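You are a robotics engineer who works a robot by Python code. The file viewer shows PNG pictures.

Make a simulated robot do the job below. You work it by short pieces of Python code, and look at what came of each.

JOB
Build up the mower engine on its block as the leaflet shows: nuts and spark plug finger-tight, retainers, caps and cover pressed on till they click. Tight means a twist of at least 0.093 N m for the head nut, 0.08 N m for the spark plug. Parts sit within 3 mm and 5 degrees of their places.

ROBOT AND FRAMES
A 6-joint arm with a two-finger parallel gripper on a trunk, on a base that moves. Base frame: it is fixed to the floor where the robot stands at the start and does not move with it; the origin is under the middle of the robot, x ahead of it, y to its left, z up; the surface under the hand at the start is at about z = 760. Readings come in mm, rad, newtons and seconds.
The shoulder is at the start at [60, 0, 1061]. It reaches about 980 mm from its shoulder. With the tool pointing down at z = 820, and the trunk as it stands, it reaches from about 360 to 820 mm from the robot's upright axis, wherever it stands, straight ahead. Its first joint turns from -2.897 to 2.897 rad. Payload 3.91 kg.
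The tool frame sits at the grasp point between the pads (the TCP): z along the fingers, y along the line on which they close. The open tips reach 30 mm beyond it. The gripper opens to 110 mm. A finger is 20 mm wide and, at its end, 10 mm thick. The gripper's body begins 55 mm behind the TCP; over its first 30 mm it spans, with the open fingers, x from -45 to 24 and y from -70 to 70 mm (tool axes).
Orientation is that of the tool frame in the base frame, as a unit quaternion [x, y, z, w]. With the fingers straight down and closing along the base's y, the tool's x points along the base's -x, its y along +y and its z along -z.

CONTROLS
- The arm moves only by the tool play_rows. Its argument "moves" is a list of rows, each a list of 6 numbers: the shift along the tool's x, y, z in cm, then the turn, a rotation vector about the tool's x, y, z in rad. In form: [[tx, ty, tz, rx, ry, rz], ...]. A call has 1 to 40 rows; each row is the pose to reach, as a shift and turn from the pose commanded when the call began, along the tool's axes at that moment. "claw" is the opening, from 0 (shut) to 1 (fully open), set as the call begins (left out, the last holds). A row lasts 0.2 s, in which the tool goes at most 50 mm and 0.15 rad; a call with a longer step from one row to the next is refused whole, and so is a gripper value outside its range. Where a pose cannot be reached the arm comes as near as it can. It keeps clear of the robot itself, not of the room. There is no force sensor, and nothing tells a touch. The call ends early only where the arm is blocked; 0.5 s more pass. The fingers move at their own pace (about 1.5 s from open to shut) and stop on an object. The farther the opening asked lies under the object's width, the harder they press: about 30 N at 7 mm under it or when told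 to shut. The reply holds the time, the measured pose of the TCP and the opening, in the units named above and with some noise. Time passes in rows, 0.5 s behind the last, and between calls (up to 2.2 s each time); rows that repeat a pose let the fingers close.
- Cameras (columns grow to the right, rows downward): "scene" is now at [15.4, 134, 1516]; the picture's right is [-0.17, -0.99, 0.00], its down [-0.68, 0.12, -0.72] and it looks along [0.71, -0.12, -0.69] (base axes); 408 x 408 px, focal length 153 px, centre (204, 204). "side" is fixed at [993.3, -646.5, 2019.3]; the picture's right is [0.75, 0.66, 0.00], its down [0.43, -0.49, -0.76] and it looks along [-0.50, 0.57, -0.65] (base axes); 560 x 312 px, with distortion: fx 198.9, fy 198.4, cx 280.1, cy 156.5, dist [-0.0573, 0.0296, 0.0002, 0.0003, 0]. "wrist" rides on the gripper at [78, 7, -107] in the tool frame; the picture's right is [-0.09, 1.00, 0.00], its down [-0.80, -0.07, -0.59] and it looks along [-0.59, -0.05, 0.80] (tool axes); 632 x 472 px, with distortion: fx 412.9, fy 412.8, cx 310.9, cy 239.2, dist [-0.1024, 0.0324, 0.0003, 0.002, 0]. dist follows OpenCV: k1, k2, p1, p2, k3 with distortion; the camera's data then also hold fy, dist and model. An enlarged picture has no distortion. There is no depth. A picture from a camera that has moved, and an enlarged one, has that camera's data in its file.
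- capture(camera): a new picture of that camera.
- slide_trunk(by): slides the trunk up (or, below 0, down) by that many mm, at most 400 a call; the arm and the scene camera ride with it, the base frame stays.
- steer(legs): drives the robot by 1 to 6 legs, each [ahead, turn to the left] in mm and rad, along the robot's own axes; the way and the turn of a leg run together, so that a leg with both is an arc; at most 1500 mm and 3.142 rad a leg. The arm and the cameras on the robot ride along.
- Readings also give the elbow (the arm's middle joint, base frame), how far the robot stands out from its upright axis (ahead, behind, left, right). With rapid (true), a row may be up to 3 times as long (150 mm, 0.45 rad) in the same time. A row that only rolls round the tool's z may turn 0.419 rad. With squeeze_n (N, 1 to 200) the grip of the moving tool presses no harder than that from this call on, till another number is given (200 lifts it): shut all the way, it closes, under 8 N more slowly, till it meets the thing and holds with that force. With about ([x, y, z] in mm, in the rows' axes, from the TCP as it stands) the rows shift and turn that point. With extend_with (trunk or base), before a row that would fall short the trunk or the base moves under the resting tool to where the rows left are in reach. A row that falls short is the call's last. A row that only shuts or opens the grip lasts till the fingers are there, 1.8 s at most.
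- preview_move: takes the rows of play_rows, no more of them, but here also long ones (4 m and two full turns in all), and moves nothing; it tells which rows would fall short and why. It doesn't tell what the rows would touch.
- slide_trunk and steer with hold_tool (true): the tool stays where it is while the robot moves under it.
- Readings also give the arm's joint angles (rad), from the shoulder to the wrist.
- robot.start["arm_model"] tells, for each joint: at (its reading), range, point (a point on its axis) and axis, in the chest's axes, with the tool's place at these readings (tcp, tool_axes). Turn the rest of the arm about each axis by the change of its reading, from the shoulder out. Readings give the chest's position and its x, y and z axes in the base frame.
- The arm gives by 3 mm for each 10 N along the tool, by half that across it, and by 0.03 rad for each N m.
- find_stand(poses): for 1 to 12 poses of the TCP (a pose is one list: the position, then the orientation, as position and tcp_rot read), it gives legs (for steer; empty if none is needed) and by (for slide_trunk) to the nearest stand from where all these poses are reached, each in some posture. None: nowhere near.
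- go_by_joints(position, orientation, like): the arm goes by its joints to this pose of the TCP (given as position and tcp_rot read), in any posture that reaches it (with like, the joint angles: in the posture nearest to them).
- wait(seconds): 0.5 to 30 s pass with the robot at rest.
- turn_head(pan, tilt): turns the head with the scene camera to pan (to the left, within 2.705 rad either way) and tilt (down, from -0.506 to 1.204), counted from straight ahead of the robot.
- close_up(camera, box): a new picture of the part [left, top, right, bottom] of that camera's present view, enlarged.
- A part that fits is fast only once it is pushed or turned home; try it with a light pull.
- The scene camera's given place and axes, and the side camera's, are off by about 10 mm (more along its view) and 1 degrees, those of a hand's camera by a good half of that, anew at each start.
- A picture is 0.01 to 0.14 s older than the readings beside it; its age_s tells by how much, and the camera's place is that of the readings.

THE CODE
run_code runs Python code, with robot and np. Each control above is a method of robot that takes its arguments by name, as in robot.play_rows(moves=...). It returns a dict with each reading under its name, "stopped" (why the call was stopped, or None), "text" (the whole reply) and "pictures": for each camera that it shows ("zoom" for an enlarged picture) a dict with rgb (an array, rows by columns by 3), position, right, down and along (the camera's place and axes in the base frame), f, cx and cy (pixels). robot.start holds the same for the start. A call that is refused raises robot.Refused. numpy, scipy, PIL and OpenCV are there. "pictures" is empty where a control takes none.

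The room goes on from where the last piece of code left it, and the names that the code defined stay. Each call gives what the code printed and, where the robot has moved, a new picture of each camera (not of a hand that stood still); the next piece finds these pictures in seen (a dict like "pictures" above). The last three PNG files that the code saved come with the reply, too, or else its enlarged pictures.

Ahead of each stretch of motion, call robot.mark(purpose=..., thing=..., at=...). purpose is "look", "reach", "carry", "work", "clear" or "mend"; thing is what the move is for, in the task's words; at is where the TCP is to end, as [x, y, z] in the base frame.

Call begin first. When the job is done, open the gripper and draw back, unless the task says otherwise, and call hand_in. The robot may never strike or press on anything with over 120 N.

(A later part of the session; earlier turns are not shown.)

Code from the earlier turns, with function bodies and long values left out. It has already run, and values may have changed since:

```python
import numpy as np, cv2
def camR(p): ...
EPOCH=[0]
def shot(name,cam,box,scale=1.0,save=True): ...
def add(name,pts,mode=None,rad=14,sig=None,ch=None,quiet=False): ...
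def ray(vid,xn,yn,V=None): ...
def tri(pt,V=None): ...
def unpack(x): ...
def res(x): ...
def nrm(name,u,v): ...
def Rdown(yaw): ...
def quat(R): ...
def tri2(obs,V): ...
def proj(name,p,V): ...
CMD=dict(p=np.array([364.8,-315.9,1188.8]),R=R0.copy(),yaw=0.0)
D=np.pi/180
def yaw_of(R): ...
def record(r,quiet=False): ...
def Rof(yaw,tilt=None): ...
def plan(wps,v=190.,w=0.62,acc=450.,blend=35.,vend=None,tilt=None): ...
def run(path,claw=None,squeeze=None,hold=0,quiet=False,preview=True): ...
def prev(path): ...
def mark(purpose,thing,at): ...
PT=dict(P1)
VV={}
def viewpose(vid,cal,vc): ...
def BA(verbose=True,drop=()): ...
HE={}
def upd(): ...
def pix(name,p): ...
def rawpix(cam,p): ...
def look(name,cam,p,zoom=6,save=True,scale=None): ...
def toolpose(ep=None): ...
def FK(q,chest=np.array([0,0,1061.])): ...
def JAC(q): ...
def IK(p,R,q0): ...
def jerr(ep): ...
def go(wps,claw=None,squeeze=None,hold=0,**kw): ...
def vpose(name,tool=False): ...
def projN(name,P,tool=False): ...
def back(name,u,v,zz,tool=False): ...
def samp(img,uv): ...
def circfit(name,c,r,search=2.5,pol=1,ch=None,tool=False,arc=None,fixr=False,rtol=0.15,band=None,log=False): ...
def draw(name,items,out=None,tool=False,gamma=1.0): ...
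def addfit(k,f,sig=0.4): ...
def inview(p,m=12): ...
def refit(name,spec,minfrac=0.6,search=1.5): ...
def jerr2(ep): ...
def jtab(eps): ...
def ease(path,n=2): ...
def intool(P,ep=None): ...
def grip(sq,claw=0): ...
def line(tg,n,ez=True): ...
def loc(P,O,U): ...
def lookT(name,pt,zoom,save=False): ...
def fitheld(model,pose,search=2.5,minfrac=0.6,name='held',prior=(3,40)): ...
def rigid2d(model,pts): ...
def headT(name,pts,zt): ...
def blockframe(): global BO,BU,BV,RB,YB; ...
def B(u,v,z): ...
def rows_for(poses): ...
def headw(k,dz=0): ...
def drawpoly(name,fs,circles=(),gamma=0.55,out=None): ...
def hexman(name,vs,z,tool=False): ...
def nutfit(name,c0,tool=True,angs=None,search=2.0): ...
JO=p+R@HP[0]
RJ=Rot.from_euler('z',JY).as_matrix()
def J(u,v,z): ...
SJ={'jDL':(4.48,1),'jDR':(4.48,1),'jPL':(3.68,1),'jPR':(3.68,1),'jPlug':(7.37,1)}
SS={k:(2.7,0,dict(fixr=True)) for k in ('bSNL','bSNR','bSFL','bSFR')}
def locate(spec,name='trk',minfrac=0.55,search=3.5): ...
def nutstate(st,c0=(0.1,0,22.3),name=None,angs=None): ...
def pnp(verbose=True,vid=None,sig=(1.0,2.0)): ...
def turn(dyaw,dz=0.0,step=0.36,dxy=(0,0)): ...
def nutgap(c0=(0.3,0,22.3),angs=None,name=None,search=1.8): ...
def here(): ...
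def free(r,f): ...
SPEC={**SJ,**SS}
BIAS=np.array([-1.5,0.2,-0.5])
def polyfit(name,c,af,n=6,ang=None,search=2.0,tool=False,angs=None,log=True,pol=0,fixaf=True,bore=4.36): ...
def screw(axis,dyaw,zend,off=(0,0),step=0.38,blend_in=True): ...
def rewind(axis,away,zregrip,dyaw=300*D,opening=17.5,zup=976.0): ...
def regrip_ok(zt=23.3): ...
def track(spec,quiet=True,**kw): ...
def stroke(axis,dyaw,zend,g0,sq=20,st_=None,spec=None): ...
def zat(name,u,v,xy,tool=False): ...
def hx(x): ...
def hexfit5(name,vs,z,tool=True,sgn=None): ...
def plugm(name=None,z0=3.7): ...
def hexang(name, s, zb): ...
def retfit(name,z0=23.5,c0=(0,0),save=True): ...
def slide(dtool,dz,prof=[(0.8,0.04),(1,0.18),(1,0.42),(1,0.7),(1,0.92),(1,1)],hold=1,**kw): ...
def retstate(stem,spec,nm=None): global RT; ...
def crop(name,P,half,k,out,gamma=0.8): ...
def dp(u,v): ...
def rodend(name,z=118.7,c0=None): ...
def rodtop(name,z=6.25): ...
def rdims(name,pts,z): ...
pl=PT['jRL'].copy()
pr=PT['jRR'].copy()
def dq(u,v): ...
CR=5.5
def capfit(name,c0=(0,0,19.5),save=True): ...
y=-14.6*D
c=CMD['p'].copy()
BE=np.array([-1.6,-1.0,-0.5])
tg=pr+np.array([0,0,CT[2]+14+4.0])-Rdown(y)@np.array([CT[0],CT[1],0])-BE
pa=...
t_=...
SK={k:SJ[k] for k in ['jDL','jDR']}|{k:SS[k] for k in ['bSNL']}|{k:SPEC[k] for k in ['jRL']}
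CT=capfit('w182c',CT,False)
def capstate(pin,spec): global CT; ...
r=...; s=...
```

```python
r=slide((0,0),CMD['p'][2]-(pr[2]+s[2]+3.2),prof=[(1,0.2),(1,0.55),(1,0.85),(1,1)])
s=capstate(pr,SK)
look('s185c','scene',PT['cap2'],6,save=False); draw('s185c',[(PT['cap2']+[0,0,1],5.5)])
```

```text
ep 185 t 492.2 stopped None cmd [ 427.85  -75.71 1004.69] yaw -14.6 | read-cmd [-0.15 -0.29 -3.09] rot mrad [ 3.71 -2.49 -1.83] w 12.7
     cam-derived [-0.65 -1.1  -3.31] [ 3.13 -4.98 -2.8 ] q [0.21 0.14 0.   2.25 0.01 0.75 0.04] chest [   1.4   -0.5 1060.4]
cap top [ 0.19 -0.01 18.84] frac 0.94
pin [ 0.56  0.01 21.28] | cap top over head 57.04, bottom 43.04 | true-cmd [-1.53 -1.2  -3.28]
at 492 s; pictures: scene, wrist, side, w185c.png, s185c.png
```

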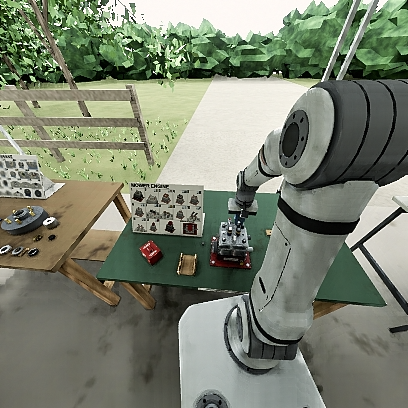

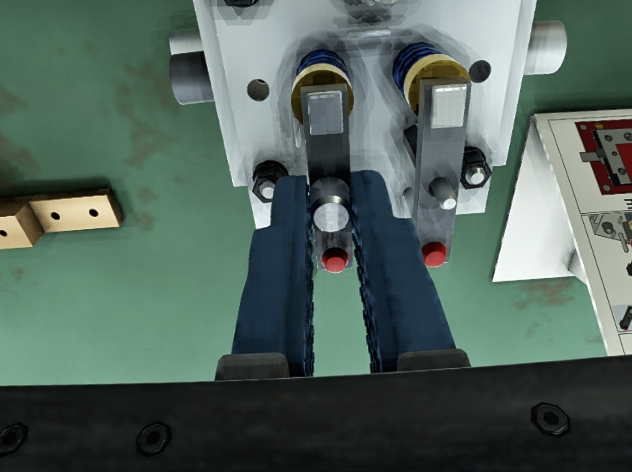

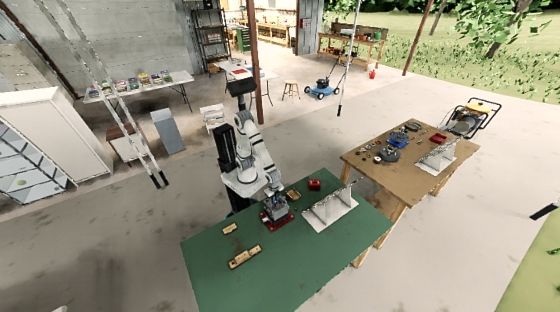

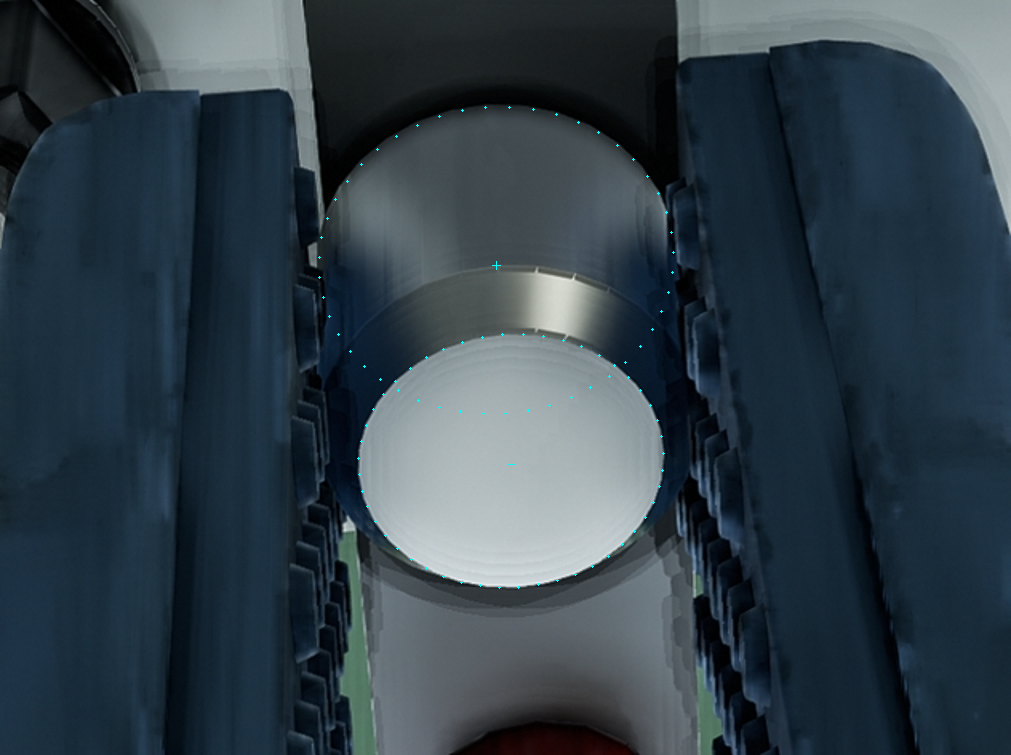

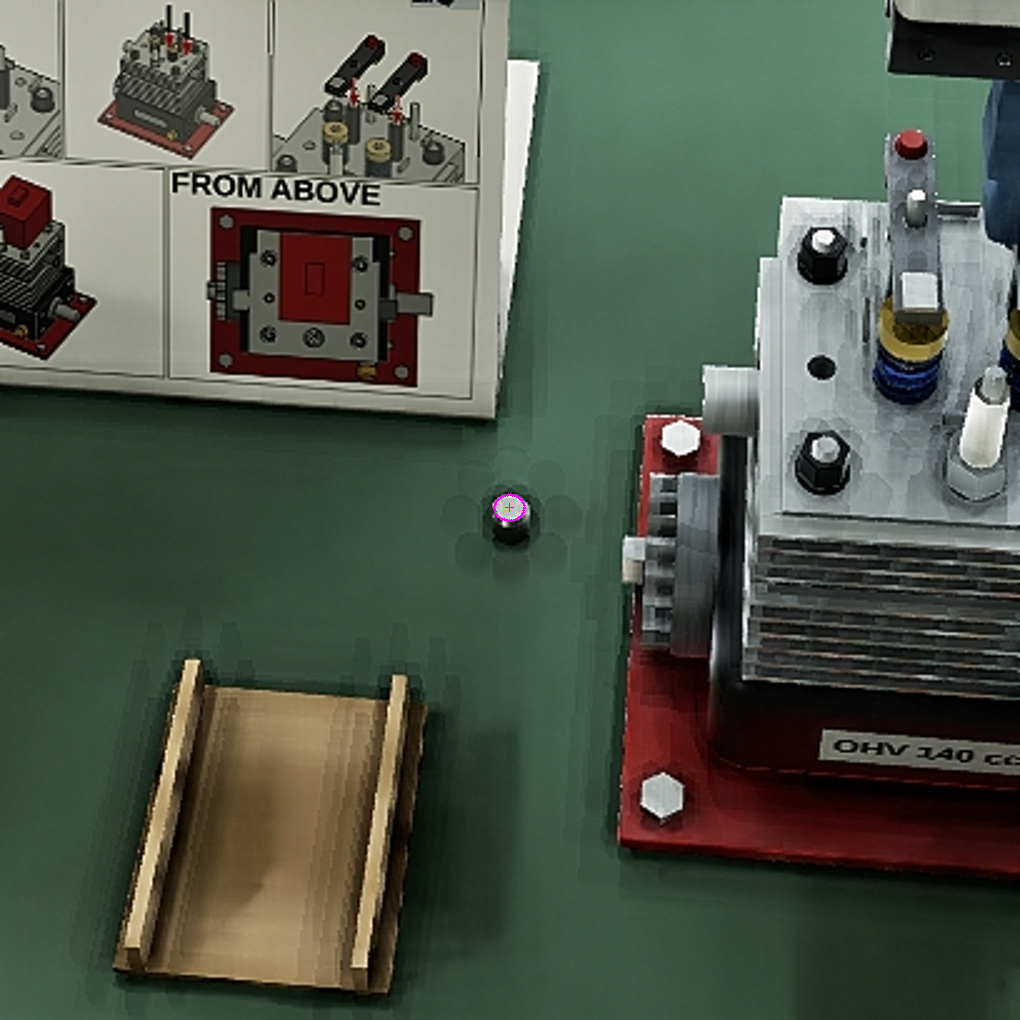

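```python
c=CMD['p'].copy(); y=-33*D; tg=PT['cap2']+[0,0,56]-BIAS
pa=[here()]+ease(plan([([c[0],c[1],1042],None),([tg[0],tg[1],1036],y),(tg,y)],blend=[14,45],w=0.70,v=210),3)
t_=prev(pa); print(len(pa),t_); assert 'every row' in t_
for p_,y_,t_ in pa[:11]: print((RJ.T@(p_-JO)).round(0),round(y_/D))
mark('reach','rocker cap',tg)
r=run(pa,claw=21,hold=1); toolpose(); upd()
CT=capfit('w186c',(0,0,55))
look('d186','side',J(30,110,-50),6); look('s186','scene',J(10,100,-50),6)
```

```text
16 every row is in reach
[ 27. -18.  79.] -15
[ 27. -18.  87.] -15
[ 27. -14. 111.] -15
[ 30.  23. 115.] -19
[ 33.  63. 114.] -24
[ 36. 103. 112.] -28
[ 39. 136.  94.] -32
[ 40. 147.  55.] -33
[ 40. 149.  15.] -33
[ 40. 149. -25.] -33
[ 40. 149. -64.] -33
ep 186 t 496.0 stopped None cmd [483.66  81.47 829.03] yaw -33.0 | read-cmd [-0.46  0.03 -1.43] rot mrad [ 1.92 -0.57  0.13] w 20.9
     cam-derived [-1.17 -1.21 -1.94] [-0.17 -3.05  2.24] q [-0.19  0.62  0.    2.16  0.    0.36  0.76] chest [   0.9   -0.7 1060.6]
cap top [ 0.47  0.15 54.33] frac 0.94
at 496 s; pictures: scene, wrist, side, w186c.png, d186.png, s186.png
```

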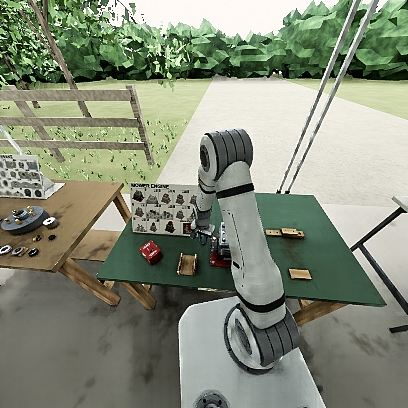

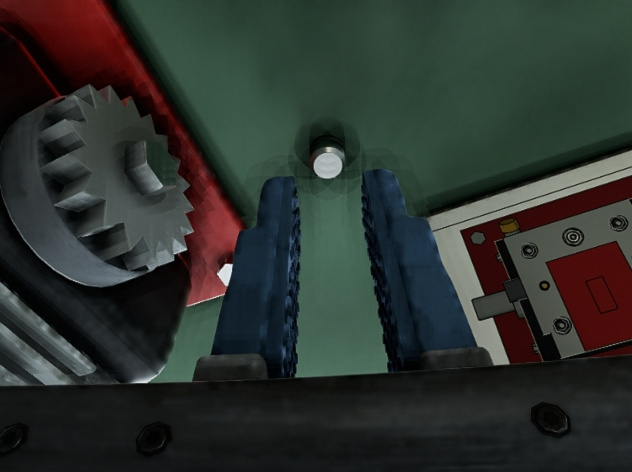

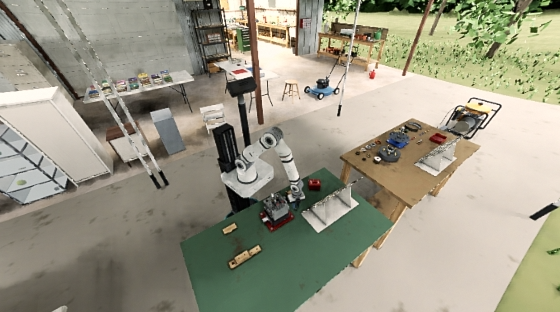

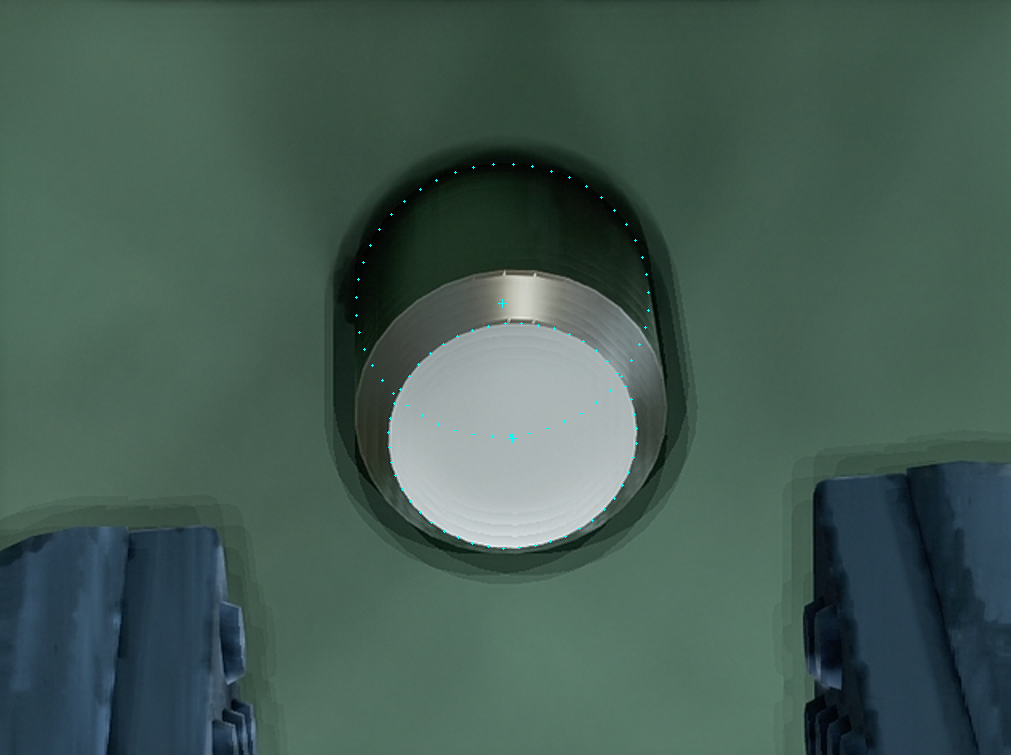

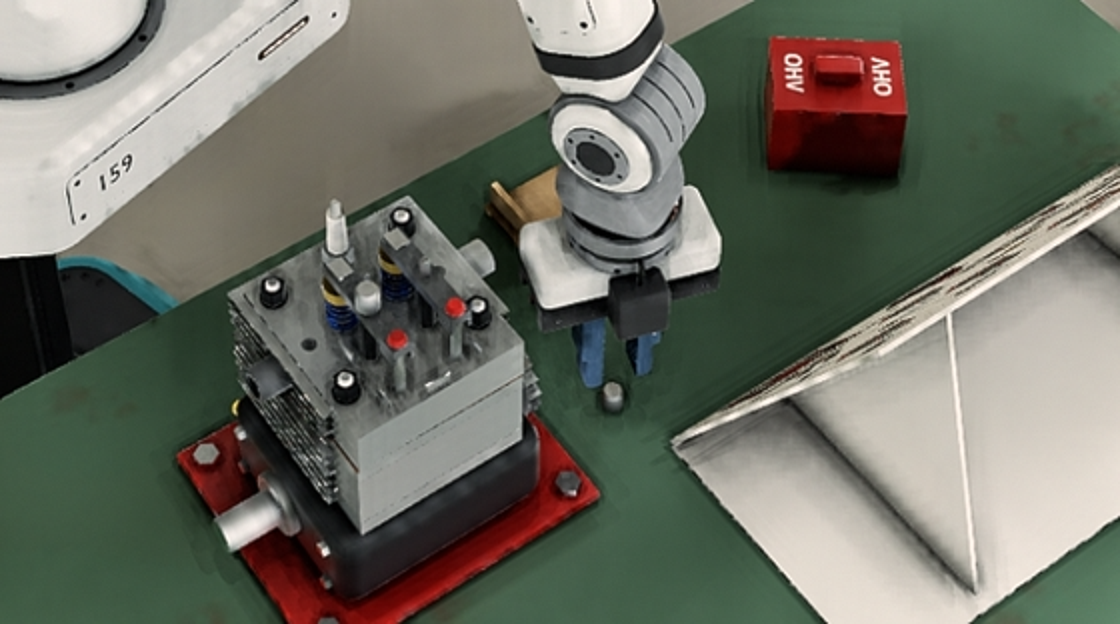

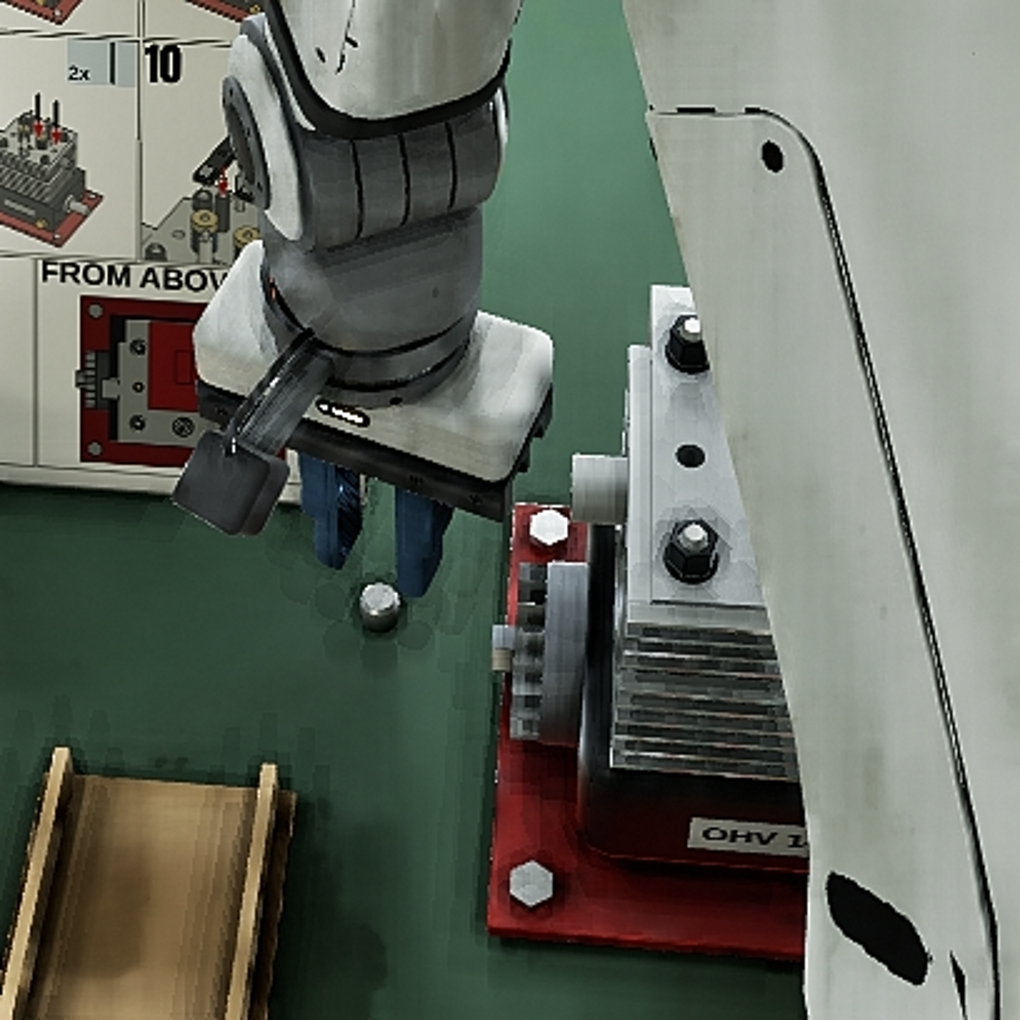

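```python
shot('w186f','wrist',[0,70,300,294],1.6); shot('w186l','wrist',[440,170,632,370],1.6); upd()
```

```text
at 496 s; pictures: w186f.png, w186l.png
```

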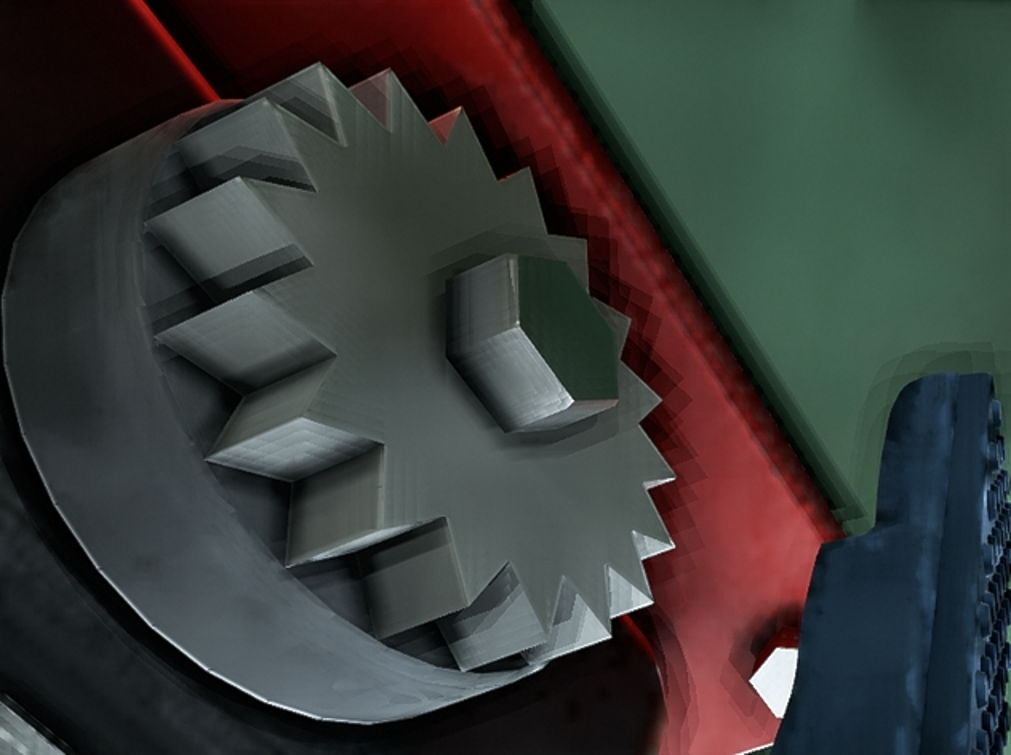

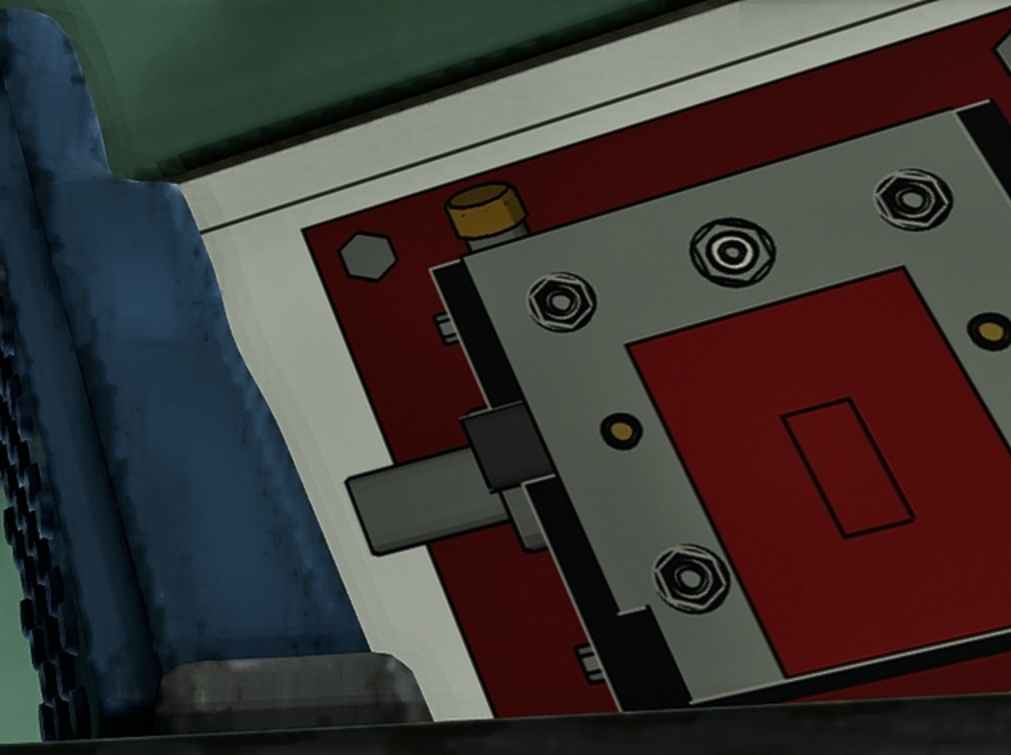

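```python
hub,e=tri2([('w186f',565,335),('s186',494,648)],VV); print('hub',RJ.T@(hub-JO),hub,e)
vp=vpose('w186f',False)
def onplane(name,u,v,vv):
    vp=vpose(name,False); d=vp['R']@nrm(name,u,v); n=RJ[:,1]; k=(vv-n@(vp['pos']-JO))/(n@d); return RJ.T@(vp['pos']+k*d-JO)
vh=(RJ.T@(hub-JO))[1]
for uv in [(305,418),(255,291),(377,527),(652,602),(320,63)]: print(onplane('w186f',*uv,vh-6))
import cv2
src=np.float32([(561,302),(913,200),(733,252),(621,431),(991,331),(691,578)]); dst=np.float32([(-38,-44),(-38,44),(-38,0),(0,-44),(0,44),(40,-44)])
Hm,_=cv2.findHomography(src,dst); print(cv2.perspectiveTransform(src[None],Hm)[0]-dst)
print(cv2.perspectiveTransform(np.float32([[(626,345),(905,267),(785,677),(781,417),(850,398),(914,520),(846,538)]]),Hm))
```

```text
hub [   4.02  103.7  -124.75] [437.46  47.3  800.77] [0.27, 0.27]
[ -6.57  97.7  -95.31]
[ -15.32   97.7  -100.49]
[  2.9   97.7  -93.24]
[  31.88   97.7  -117.45]
[ -25.38   97.7  -127.37]
[[ 0.03  0.05]
 [ 0.   -0.01]
 [-0.03  0.02]
 [-0.02 -0.12]
 [ 0.01 -0.  ]
 [ 0.    0.06]]
[[[-21.67 -33.88]
  [-21.54  34.35]
  [ 67.59 -34.24]
  [  7.16  -8.2 ]
  [  7.02   8.16]
  [ 39.47   7.73]
  [ 39.7   -7.76]]]
at 496 s; pictures: none, as the robot has not moved
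```

```python
tg=CMD['p']+CMD['R']@np.array([0.4,0.1,CT[2]-19.2])
mark('reach','rocker cap',tg)
r=run(ease(plan([(tg,None)],v=110),2))
r=grip(200); toolpose(); upd()
CT=capfit('w188c')
assert 11.5<r['width']<14.2 and abs(CT[0])<2 and 17.5<CT[2]<22
y=-14.6*D; c=CMD['p'].copy()
BE=np.array([-1.7,-0.6,-1.0])
tg=pl+np.array([0,0,CT[2]+14+4.0])-Rdown(y)@np.array([CT[0],CT[1],0])-BE
pa=ease(plan([([c[0],c[1],1040],None),([tg[0],tg[1],1044],y),(tg,y)],blend=[35,10],w=0.70,v=210),3)
t_=prev(pa); print(len(pa),t_); assert 'every row' in t_
for p_,y_,t_ in pa[3:12]: print((RJ.T@(p_-JO)).round(0),round(y_/D))
mark('carry','rocker cap',tg)
r=run(pa,hold=1); toolpose(); upd()
PT['cR']=J(25,-19,57.1)
SK={k:SJ[k] for k in ['jDL','jDR']}|{k:SS[k] for k in ['bSNL']}|{'cR':(5.5,0,{'rtol':0.04})}
o=locate(SK,'w189j'); s=intool(pl); print(s)
CT=capfit('w189c',CT,False); lookT('w189d',[0,0,36],5,False); draw('w189d',[(CT,5.5,True),(CT+[0,0,14],6.95,True),(s,2.05,True),(s+[0,0,11],3.0,True)])
```

```text
ep 187 t 497.1 stopped None cmd [483.38  81.77 793.91] yaw -33.0 | read-cmd [-0.08 -0.17 -0.81] rot mrad [ 1.92 -0.57  0.13] w 20.9
     cam-derived [-2.55 -2.08 -0.07] [-0.02 -2.16  0.97] q [-0.19  0.7   0.    2.15  0.    0.29  0.76] chest [   0.9   -0.7 1060.6]
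ep 188 t 497.9 stopped None cmd [483.38  81.77 793.91] yaw -33.0 | read-cmd [-0.08 -1.97  1.19] rot mrad [ 1.92 -0.57  0.13] w 13.0
     cam-derived [-1.59 -3.21 -0.05] [-1.06 -3.26  3.95] q [-0.19  0.7   0.    2.15  0.    0.29  0.76] chest [   0.4   -0.2 1059.9]
cap top [ 0.15 -0.01 21.03] frac 0.96
15 every row is in reach
[ 39. 149. -21.] -33
[ 39. 149.  18.] -33
[ 39. 149.  58.] -33
[ 39. 142.  97.] -32
[ 36. 111. 116.] -28
[ 32.  71. 117.] -22
[ 28.  33. 118.] -16
[ 27.  21. 105.] -15
[27. 20. 97.] -15
ep 189 t 501.3 stopped None cmd [ 437.61  -39.37 1020.15] yaw -14.6 | read-cmd [-0.81  0.17 -1.15] rot mrad [ 3.71 -2.49  4.12] w 13.0
     cam-derived [-2.47 -1.66 -1.36] [ 3.87 -1.19  2.65] q [0.11 0.12 0.   2.22 0.   0.8  0.14] chest [   0.7   -0.2 1059.9]
pnp {'jDL': 2.3, 'jDR': 1.1, 'cR': 1.7}
   true-cmd [-2.81 -1.64 -1.87] rot [ 4.34 -2.49 -6.09]
[-0.61  1.09 38.16]
cap top [ 0.09 -0.01 21.02] frac 0.95
at 501 s; pictures: scene, wrist, side, w188c.png, w189j.png, w189d.png
```

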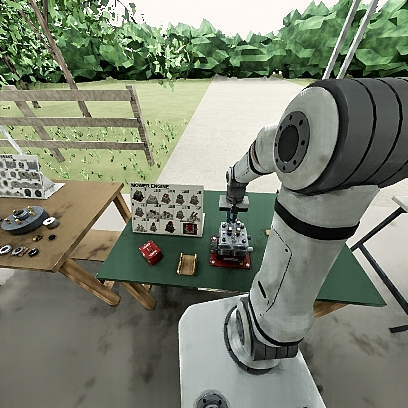

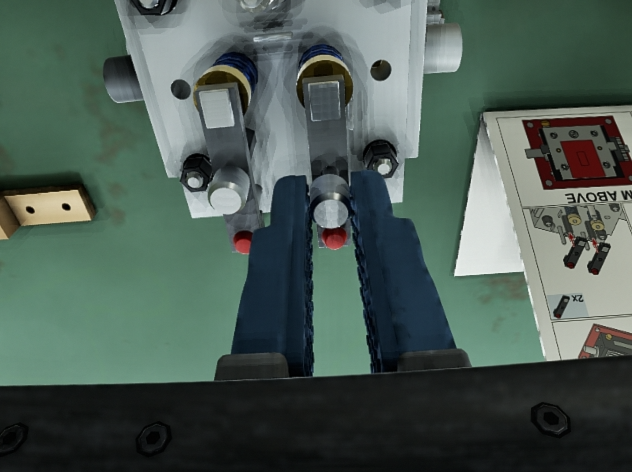

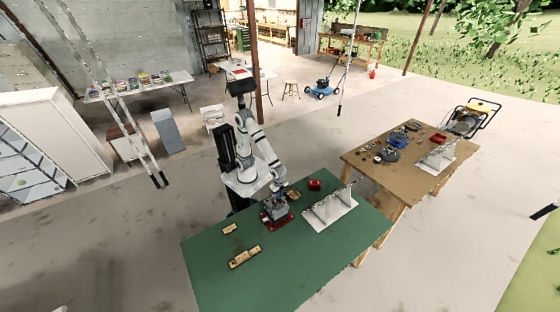

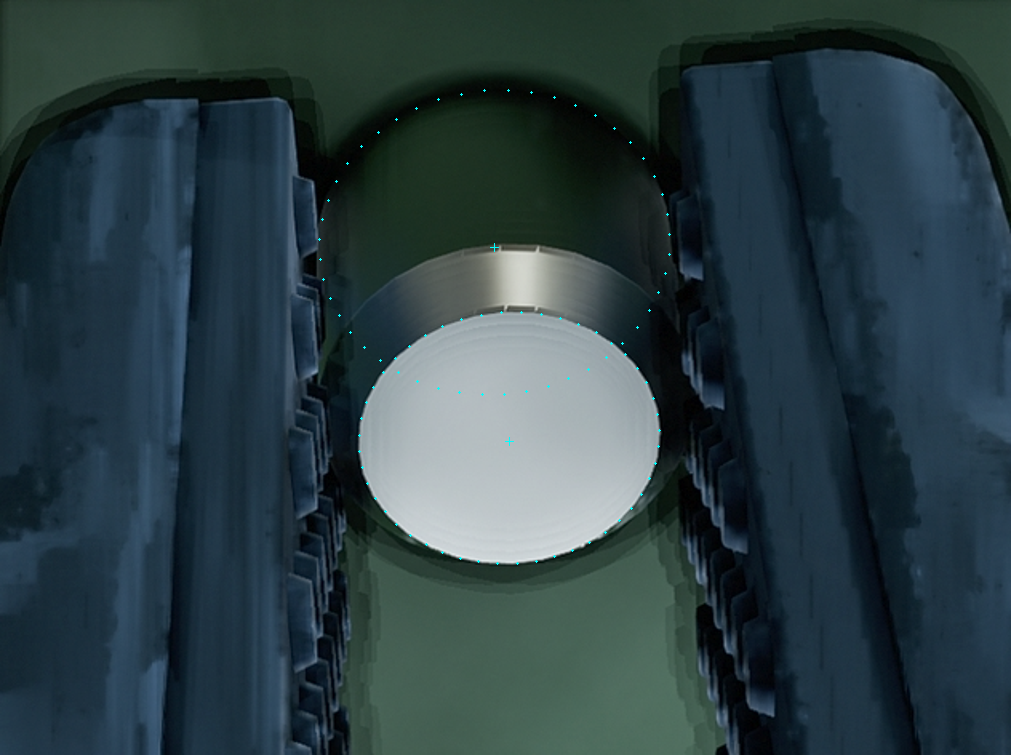

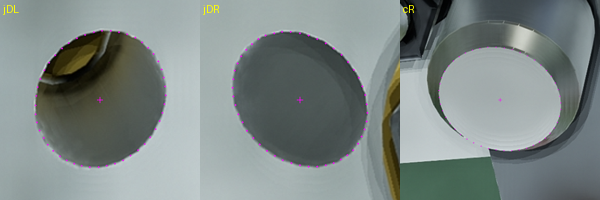

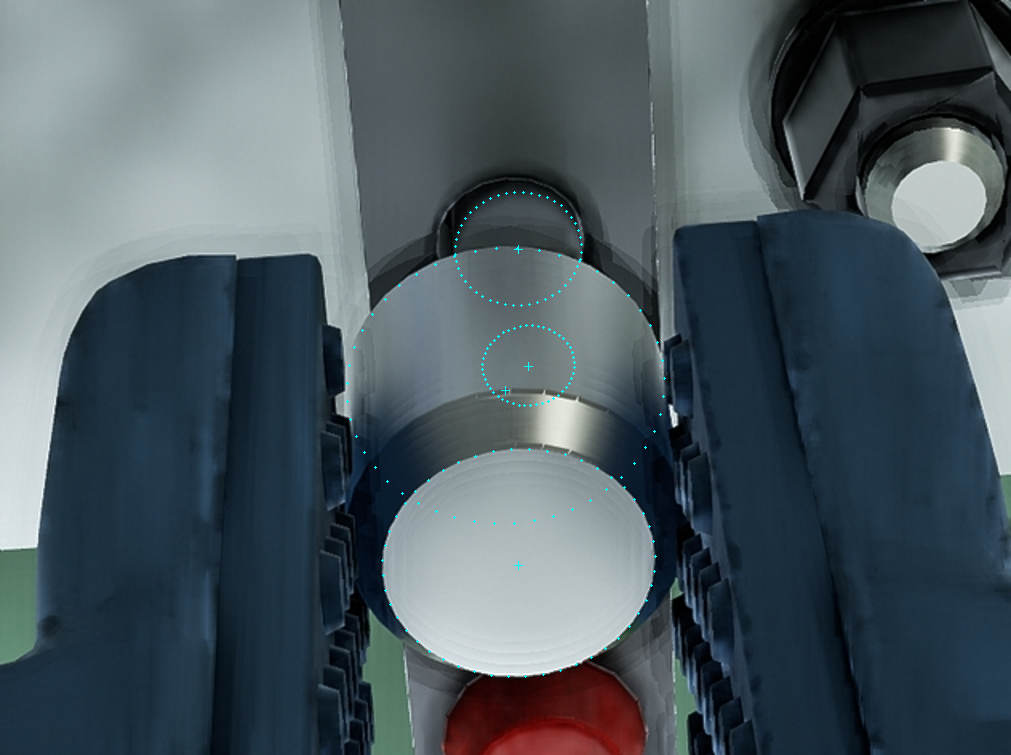

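```python
mark('work','rocker cap',CMD['p']-[0,0,14])
r=slide((-0.55,0.85),8.3)
s=capstate(pl,SK)
if s[2]<CT[2]+14-3.2:
    zh=pl[2]+CT[2]+2.6+0.5
    r=slide((0,0),CMD['p'][2]-zh+4.5,prof=[(1,0.1),(1,0.3),(1,0.5),(1,0.7),(1,0.88),(1,1)])
    s=capstate(pl,SK)
    if s[2]-CT[2]<3.6:
        r=slide((0,0),CMD['p'][2]-(pl[2]+s[2]+3.4),prof=[(1,0.2),(1,0.55),(1,0.85),(1,1)])
        s=capstate(pl,SK)
```

```text
ep 190 t 502.8 stopped None cmd [ 438.35  -38.68 1011.85] yaw -14.6 | read-cmd [-0.05  1.08  0.25] rot mrad [ 1.98 -0.25  4.12] w 13.0
     cam-derived [-0.87 -0.99  0.89] [ 1.66 -2.55  2.6 ] q [0.1  0.14 0.   2.22 0.   0.79 0.15] chest [   0.2   -0.2 1059.9]
cap top [ 0.09 -0.02 21.03] frac 0.93
pin [ 0.54 -0.34 31.61] | cap top over head 65.18, bottom 51.18 | true-cmd [-2.07 -1.13 -0.12]
ep 191 t 504.3 stopped None cmd [438.35 -38.68 999.75] yaw -14.6 | read-cmd [-1.65 -1.12  4.85] rot mrad [ 3.71 -2.49  2.14] w 13.0
     cam-derived [-1.86 -1.44  4.35] [ 4.92 -4.51  2.62] q [0.11 0.15 0.   2.23 0.01 0.76 0.14] chest [  -2.2   -0.4 1060.8]
cap top [ 0.04 -0.   21.1 ] frac 0.94
pin [ 0.15 -0.   23.54] | cap top over head 57.04, bottom 43.04 | true-cmd [-2.56 -1.42  3.91]
ep 192 t 505.5 stopped None cmd [ 438.35  -38.68 1007.06] yaw -14.6 | read-cmd [-2.25  1.18  1.04] rot mrad [ 1.48 -4.22  4.12] w 13.0
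     cam-derived [-0.68 -0.5  -0.49] [ 1.68 -4.34  2.37] q [0.1  0.14 0.   2.23 0.   0.77 0.15] chest [   0.1    0.8 1060.1]
cap top [ 0.06 -0.01 21.08] frac 0.93
pin [ 0.19 -0.49 26.27] | cap top over head 59.79, bottom 45.79 | true-cmd [-2.4  -0.89 -0.67]
at 506 s; pictures: scene, wrist, side, w190c.png, w191c.png, w192c.png
```

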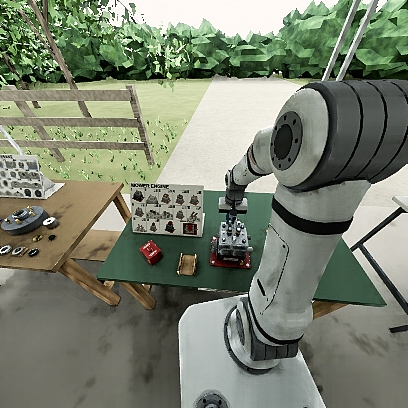

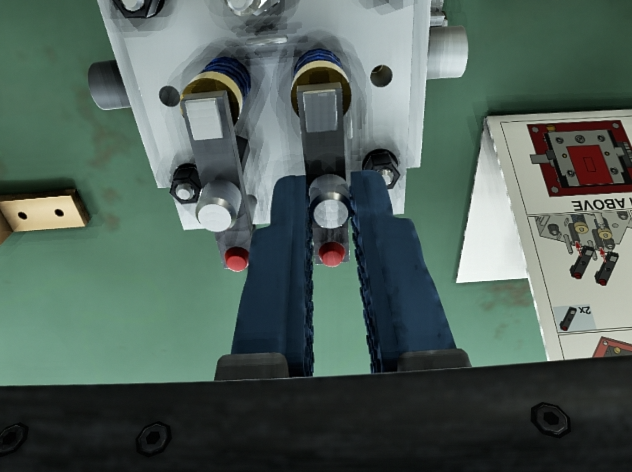

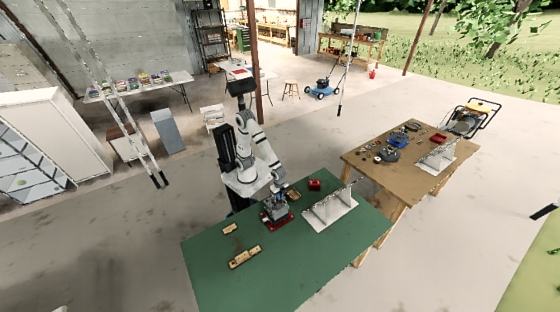

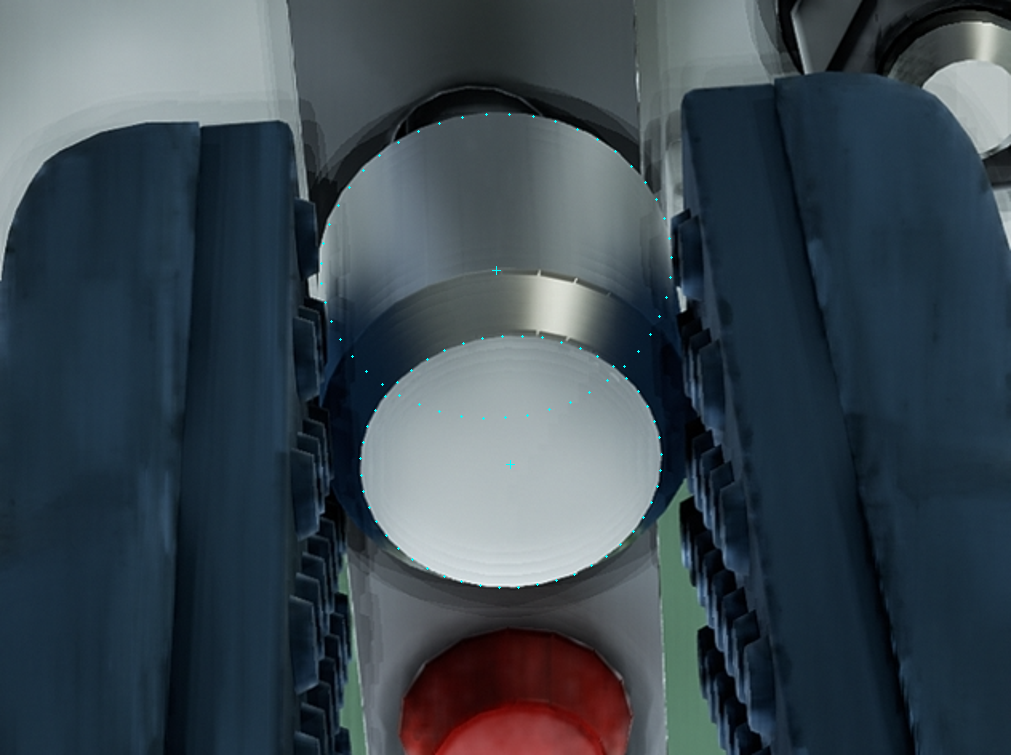

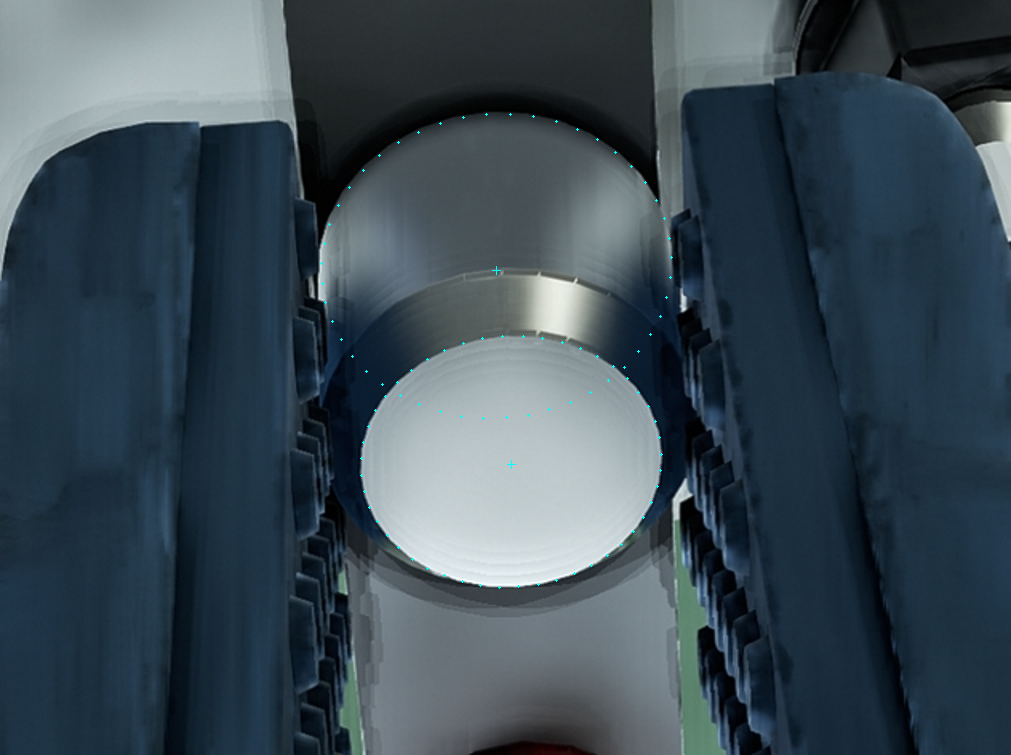

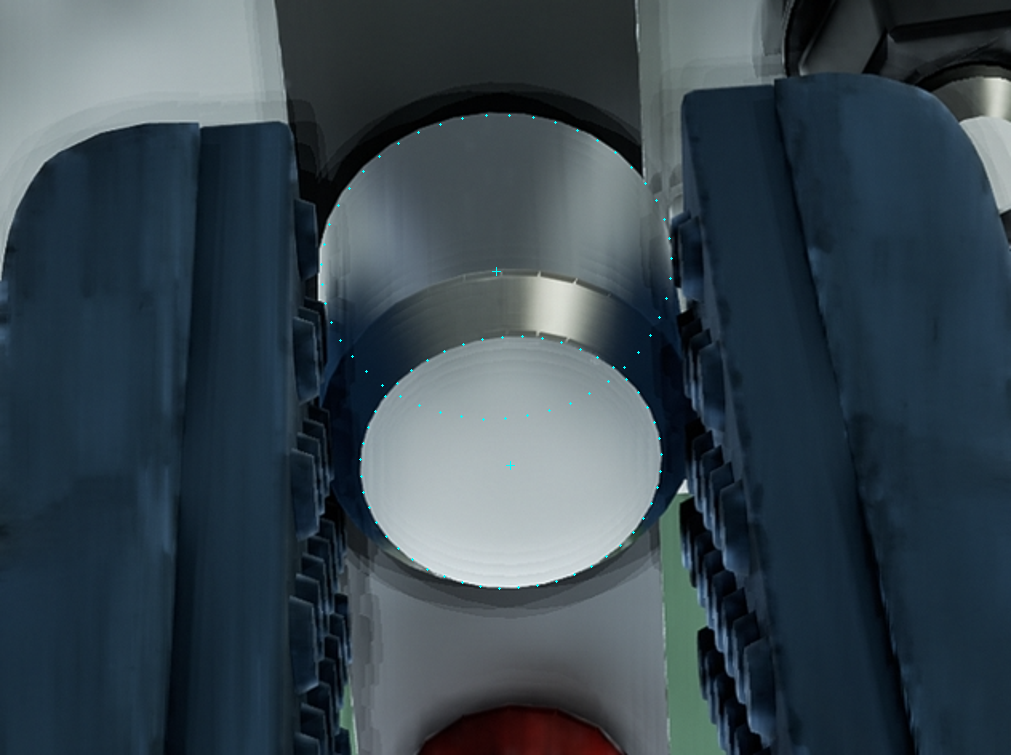

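```python
s=capstate(pl,SK)
look('d192','side',J(25,0,40),6)
look('s192','scene',J(25,0,40),6)
```

```text
cap top [ 0.06 -0.01 21.07] frac 0.93
pin [ 0.18 -0.5  26.26] | cap top over head 59.78, bottom 45.78 | true-cmd [-2.41 -0.87 -0.68]
at 506 s; pictures: w192c.png, d192.png, s192.png
```

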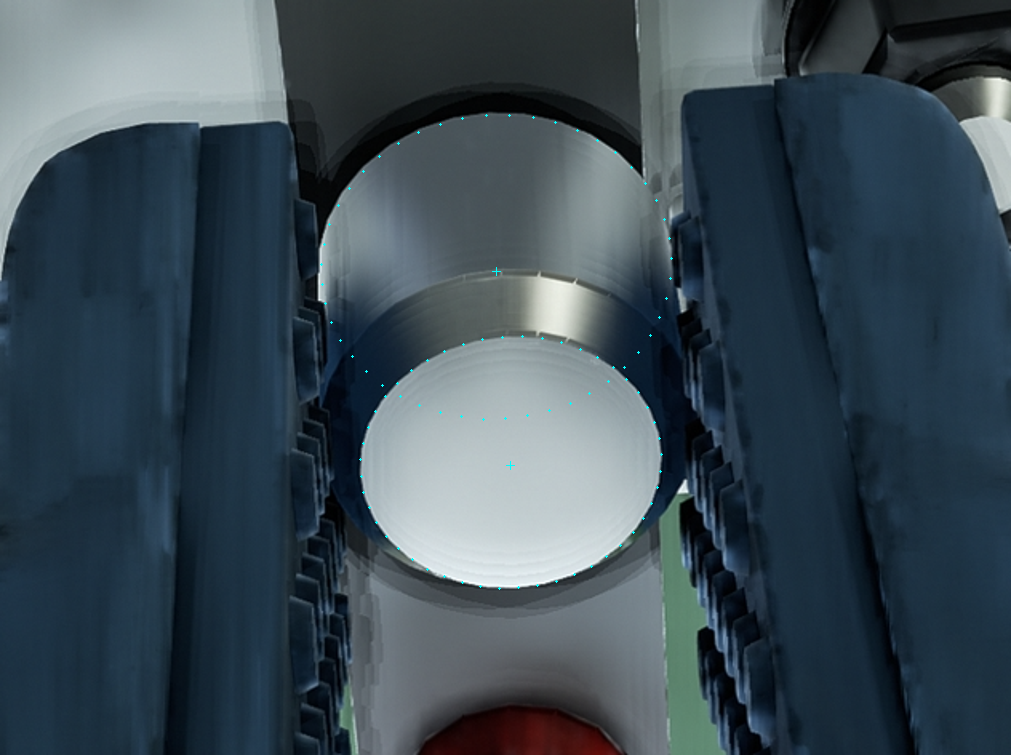

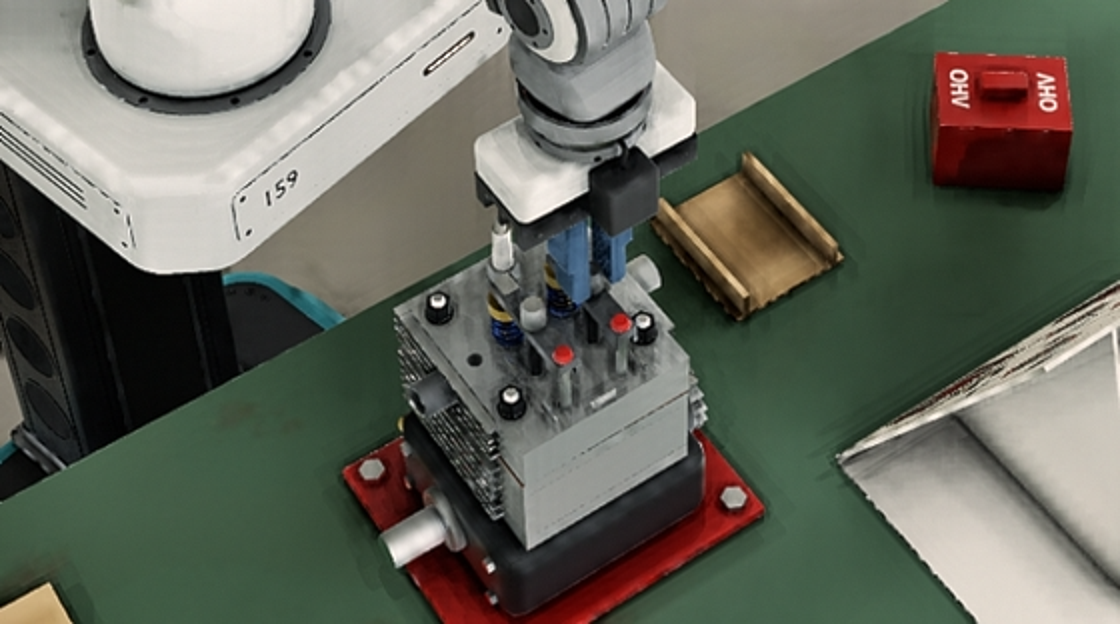

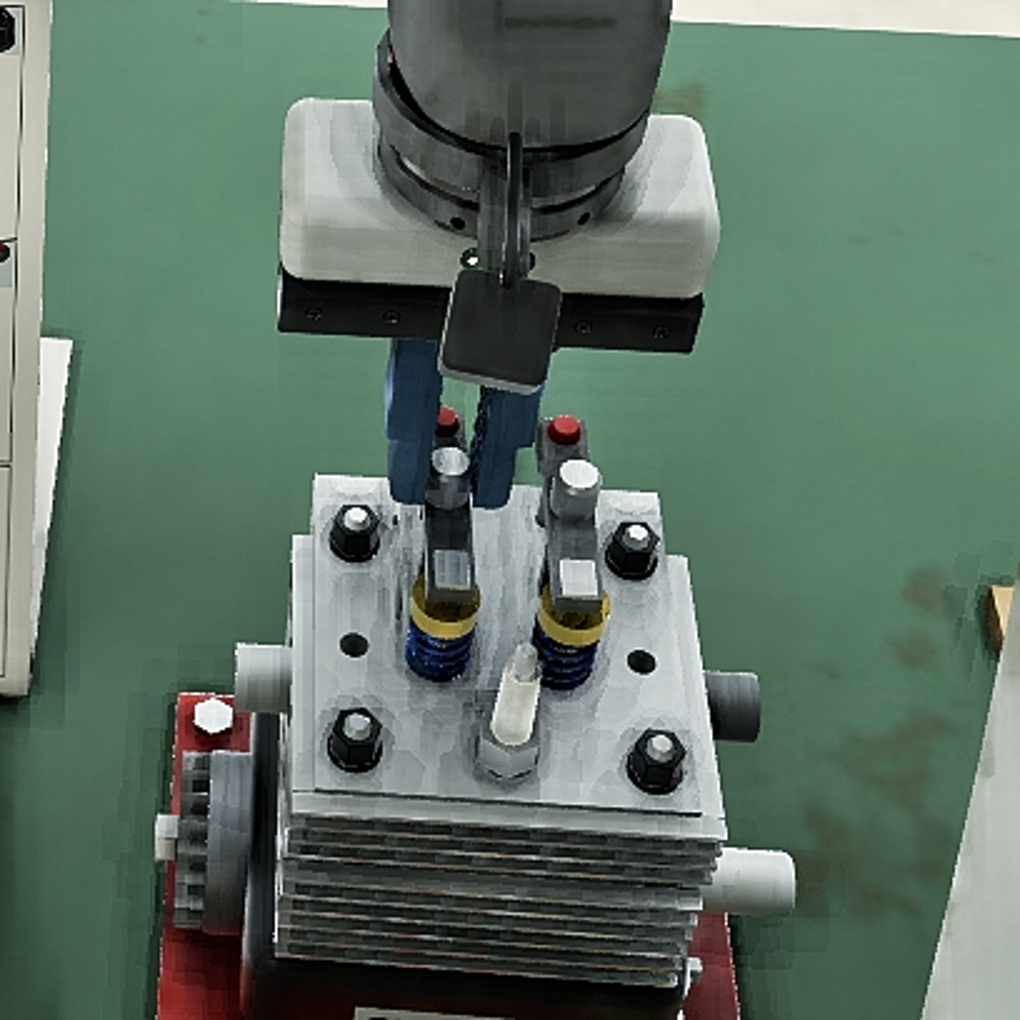

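```python
c=CMD['p'].copy()
tgt=c+[0,0,13.5]
mark('mend','rocker cap',tgt)
pa=ease(plan([(tgt,None)],v=30,acc=100),2)
print(len(pa), 'every row' in prev(pa))
run(pa,hold=1)
s=capstate(pl,SK)
```

```text
6 True
ep 193 t 507.0 stopped None cmd [ 438.35  -38.68 1020.56] yaw -14.6 | read-cmd [-0.55  0.68 -0.86] rot mrad [ 1.48 -4.22  4.12] w 13.0
     cam-derived [-1.11 -0.24 -1.37] [ 0.83 -4.26  1.66] q [0.1  0.12 0.   2.21 0.   0.8  0.15] chest [   0.3    0.9 1060.1]
cap top [ 0.06 -0.01 21.07] frac 0.95
pin [ 0.22 -0.76 38.72] | cap top over head 72.25, bottom 58.25 | true-cmd [-2.38 -0.65 -1.72]
at 507 s; pictures: scene, wrist, side, w193c.png
```

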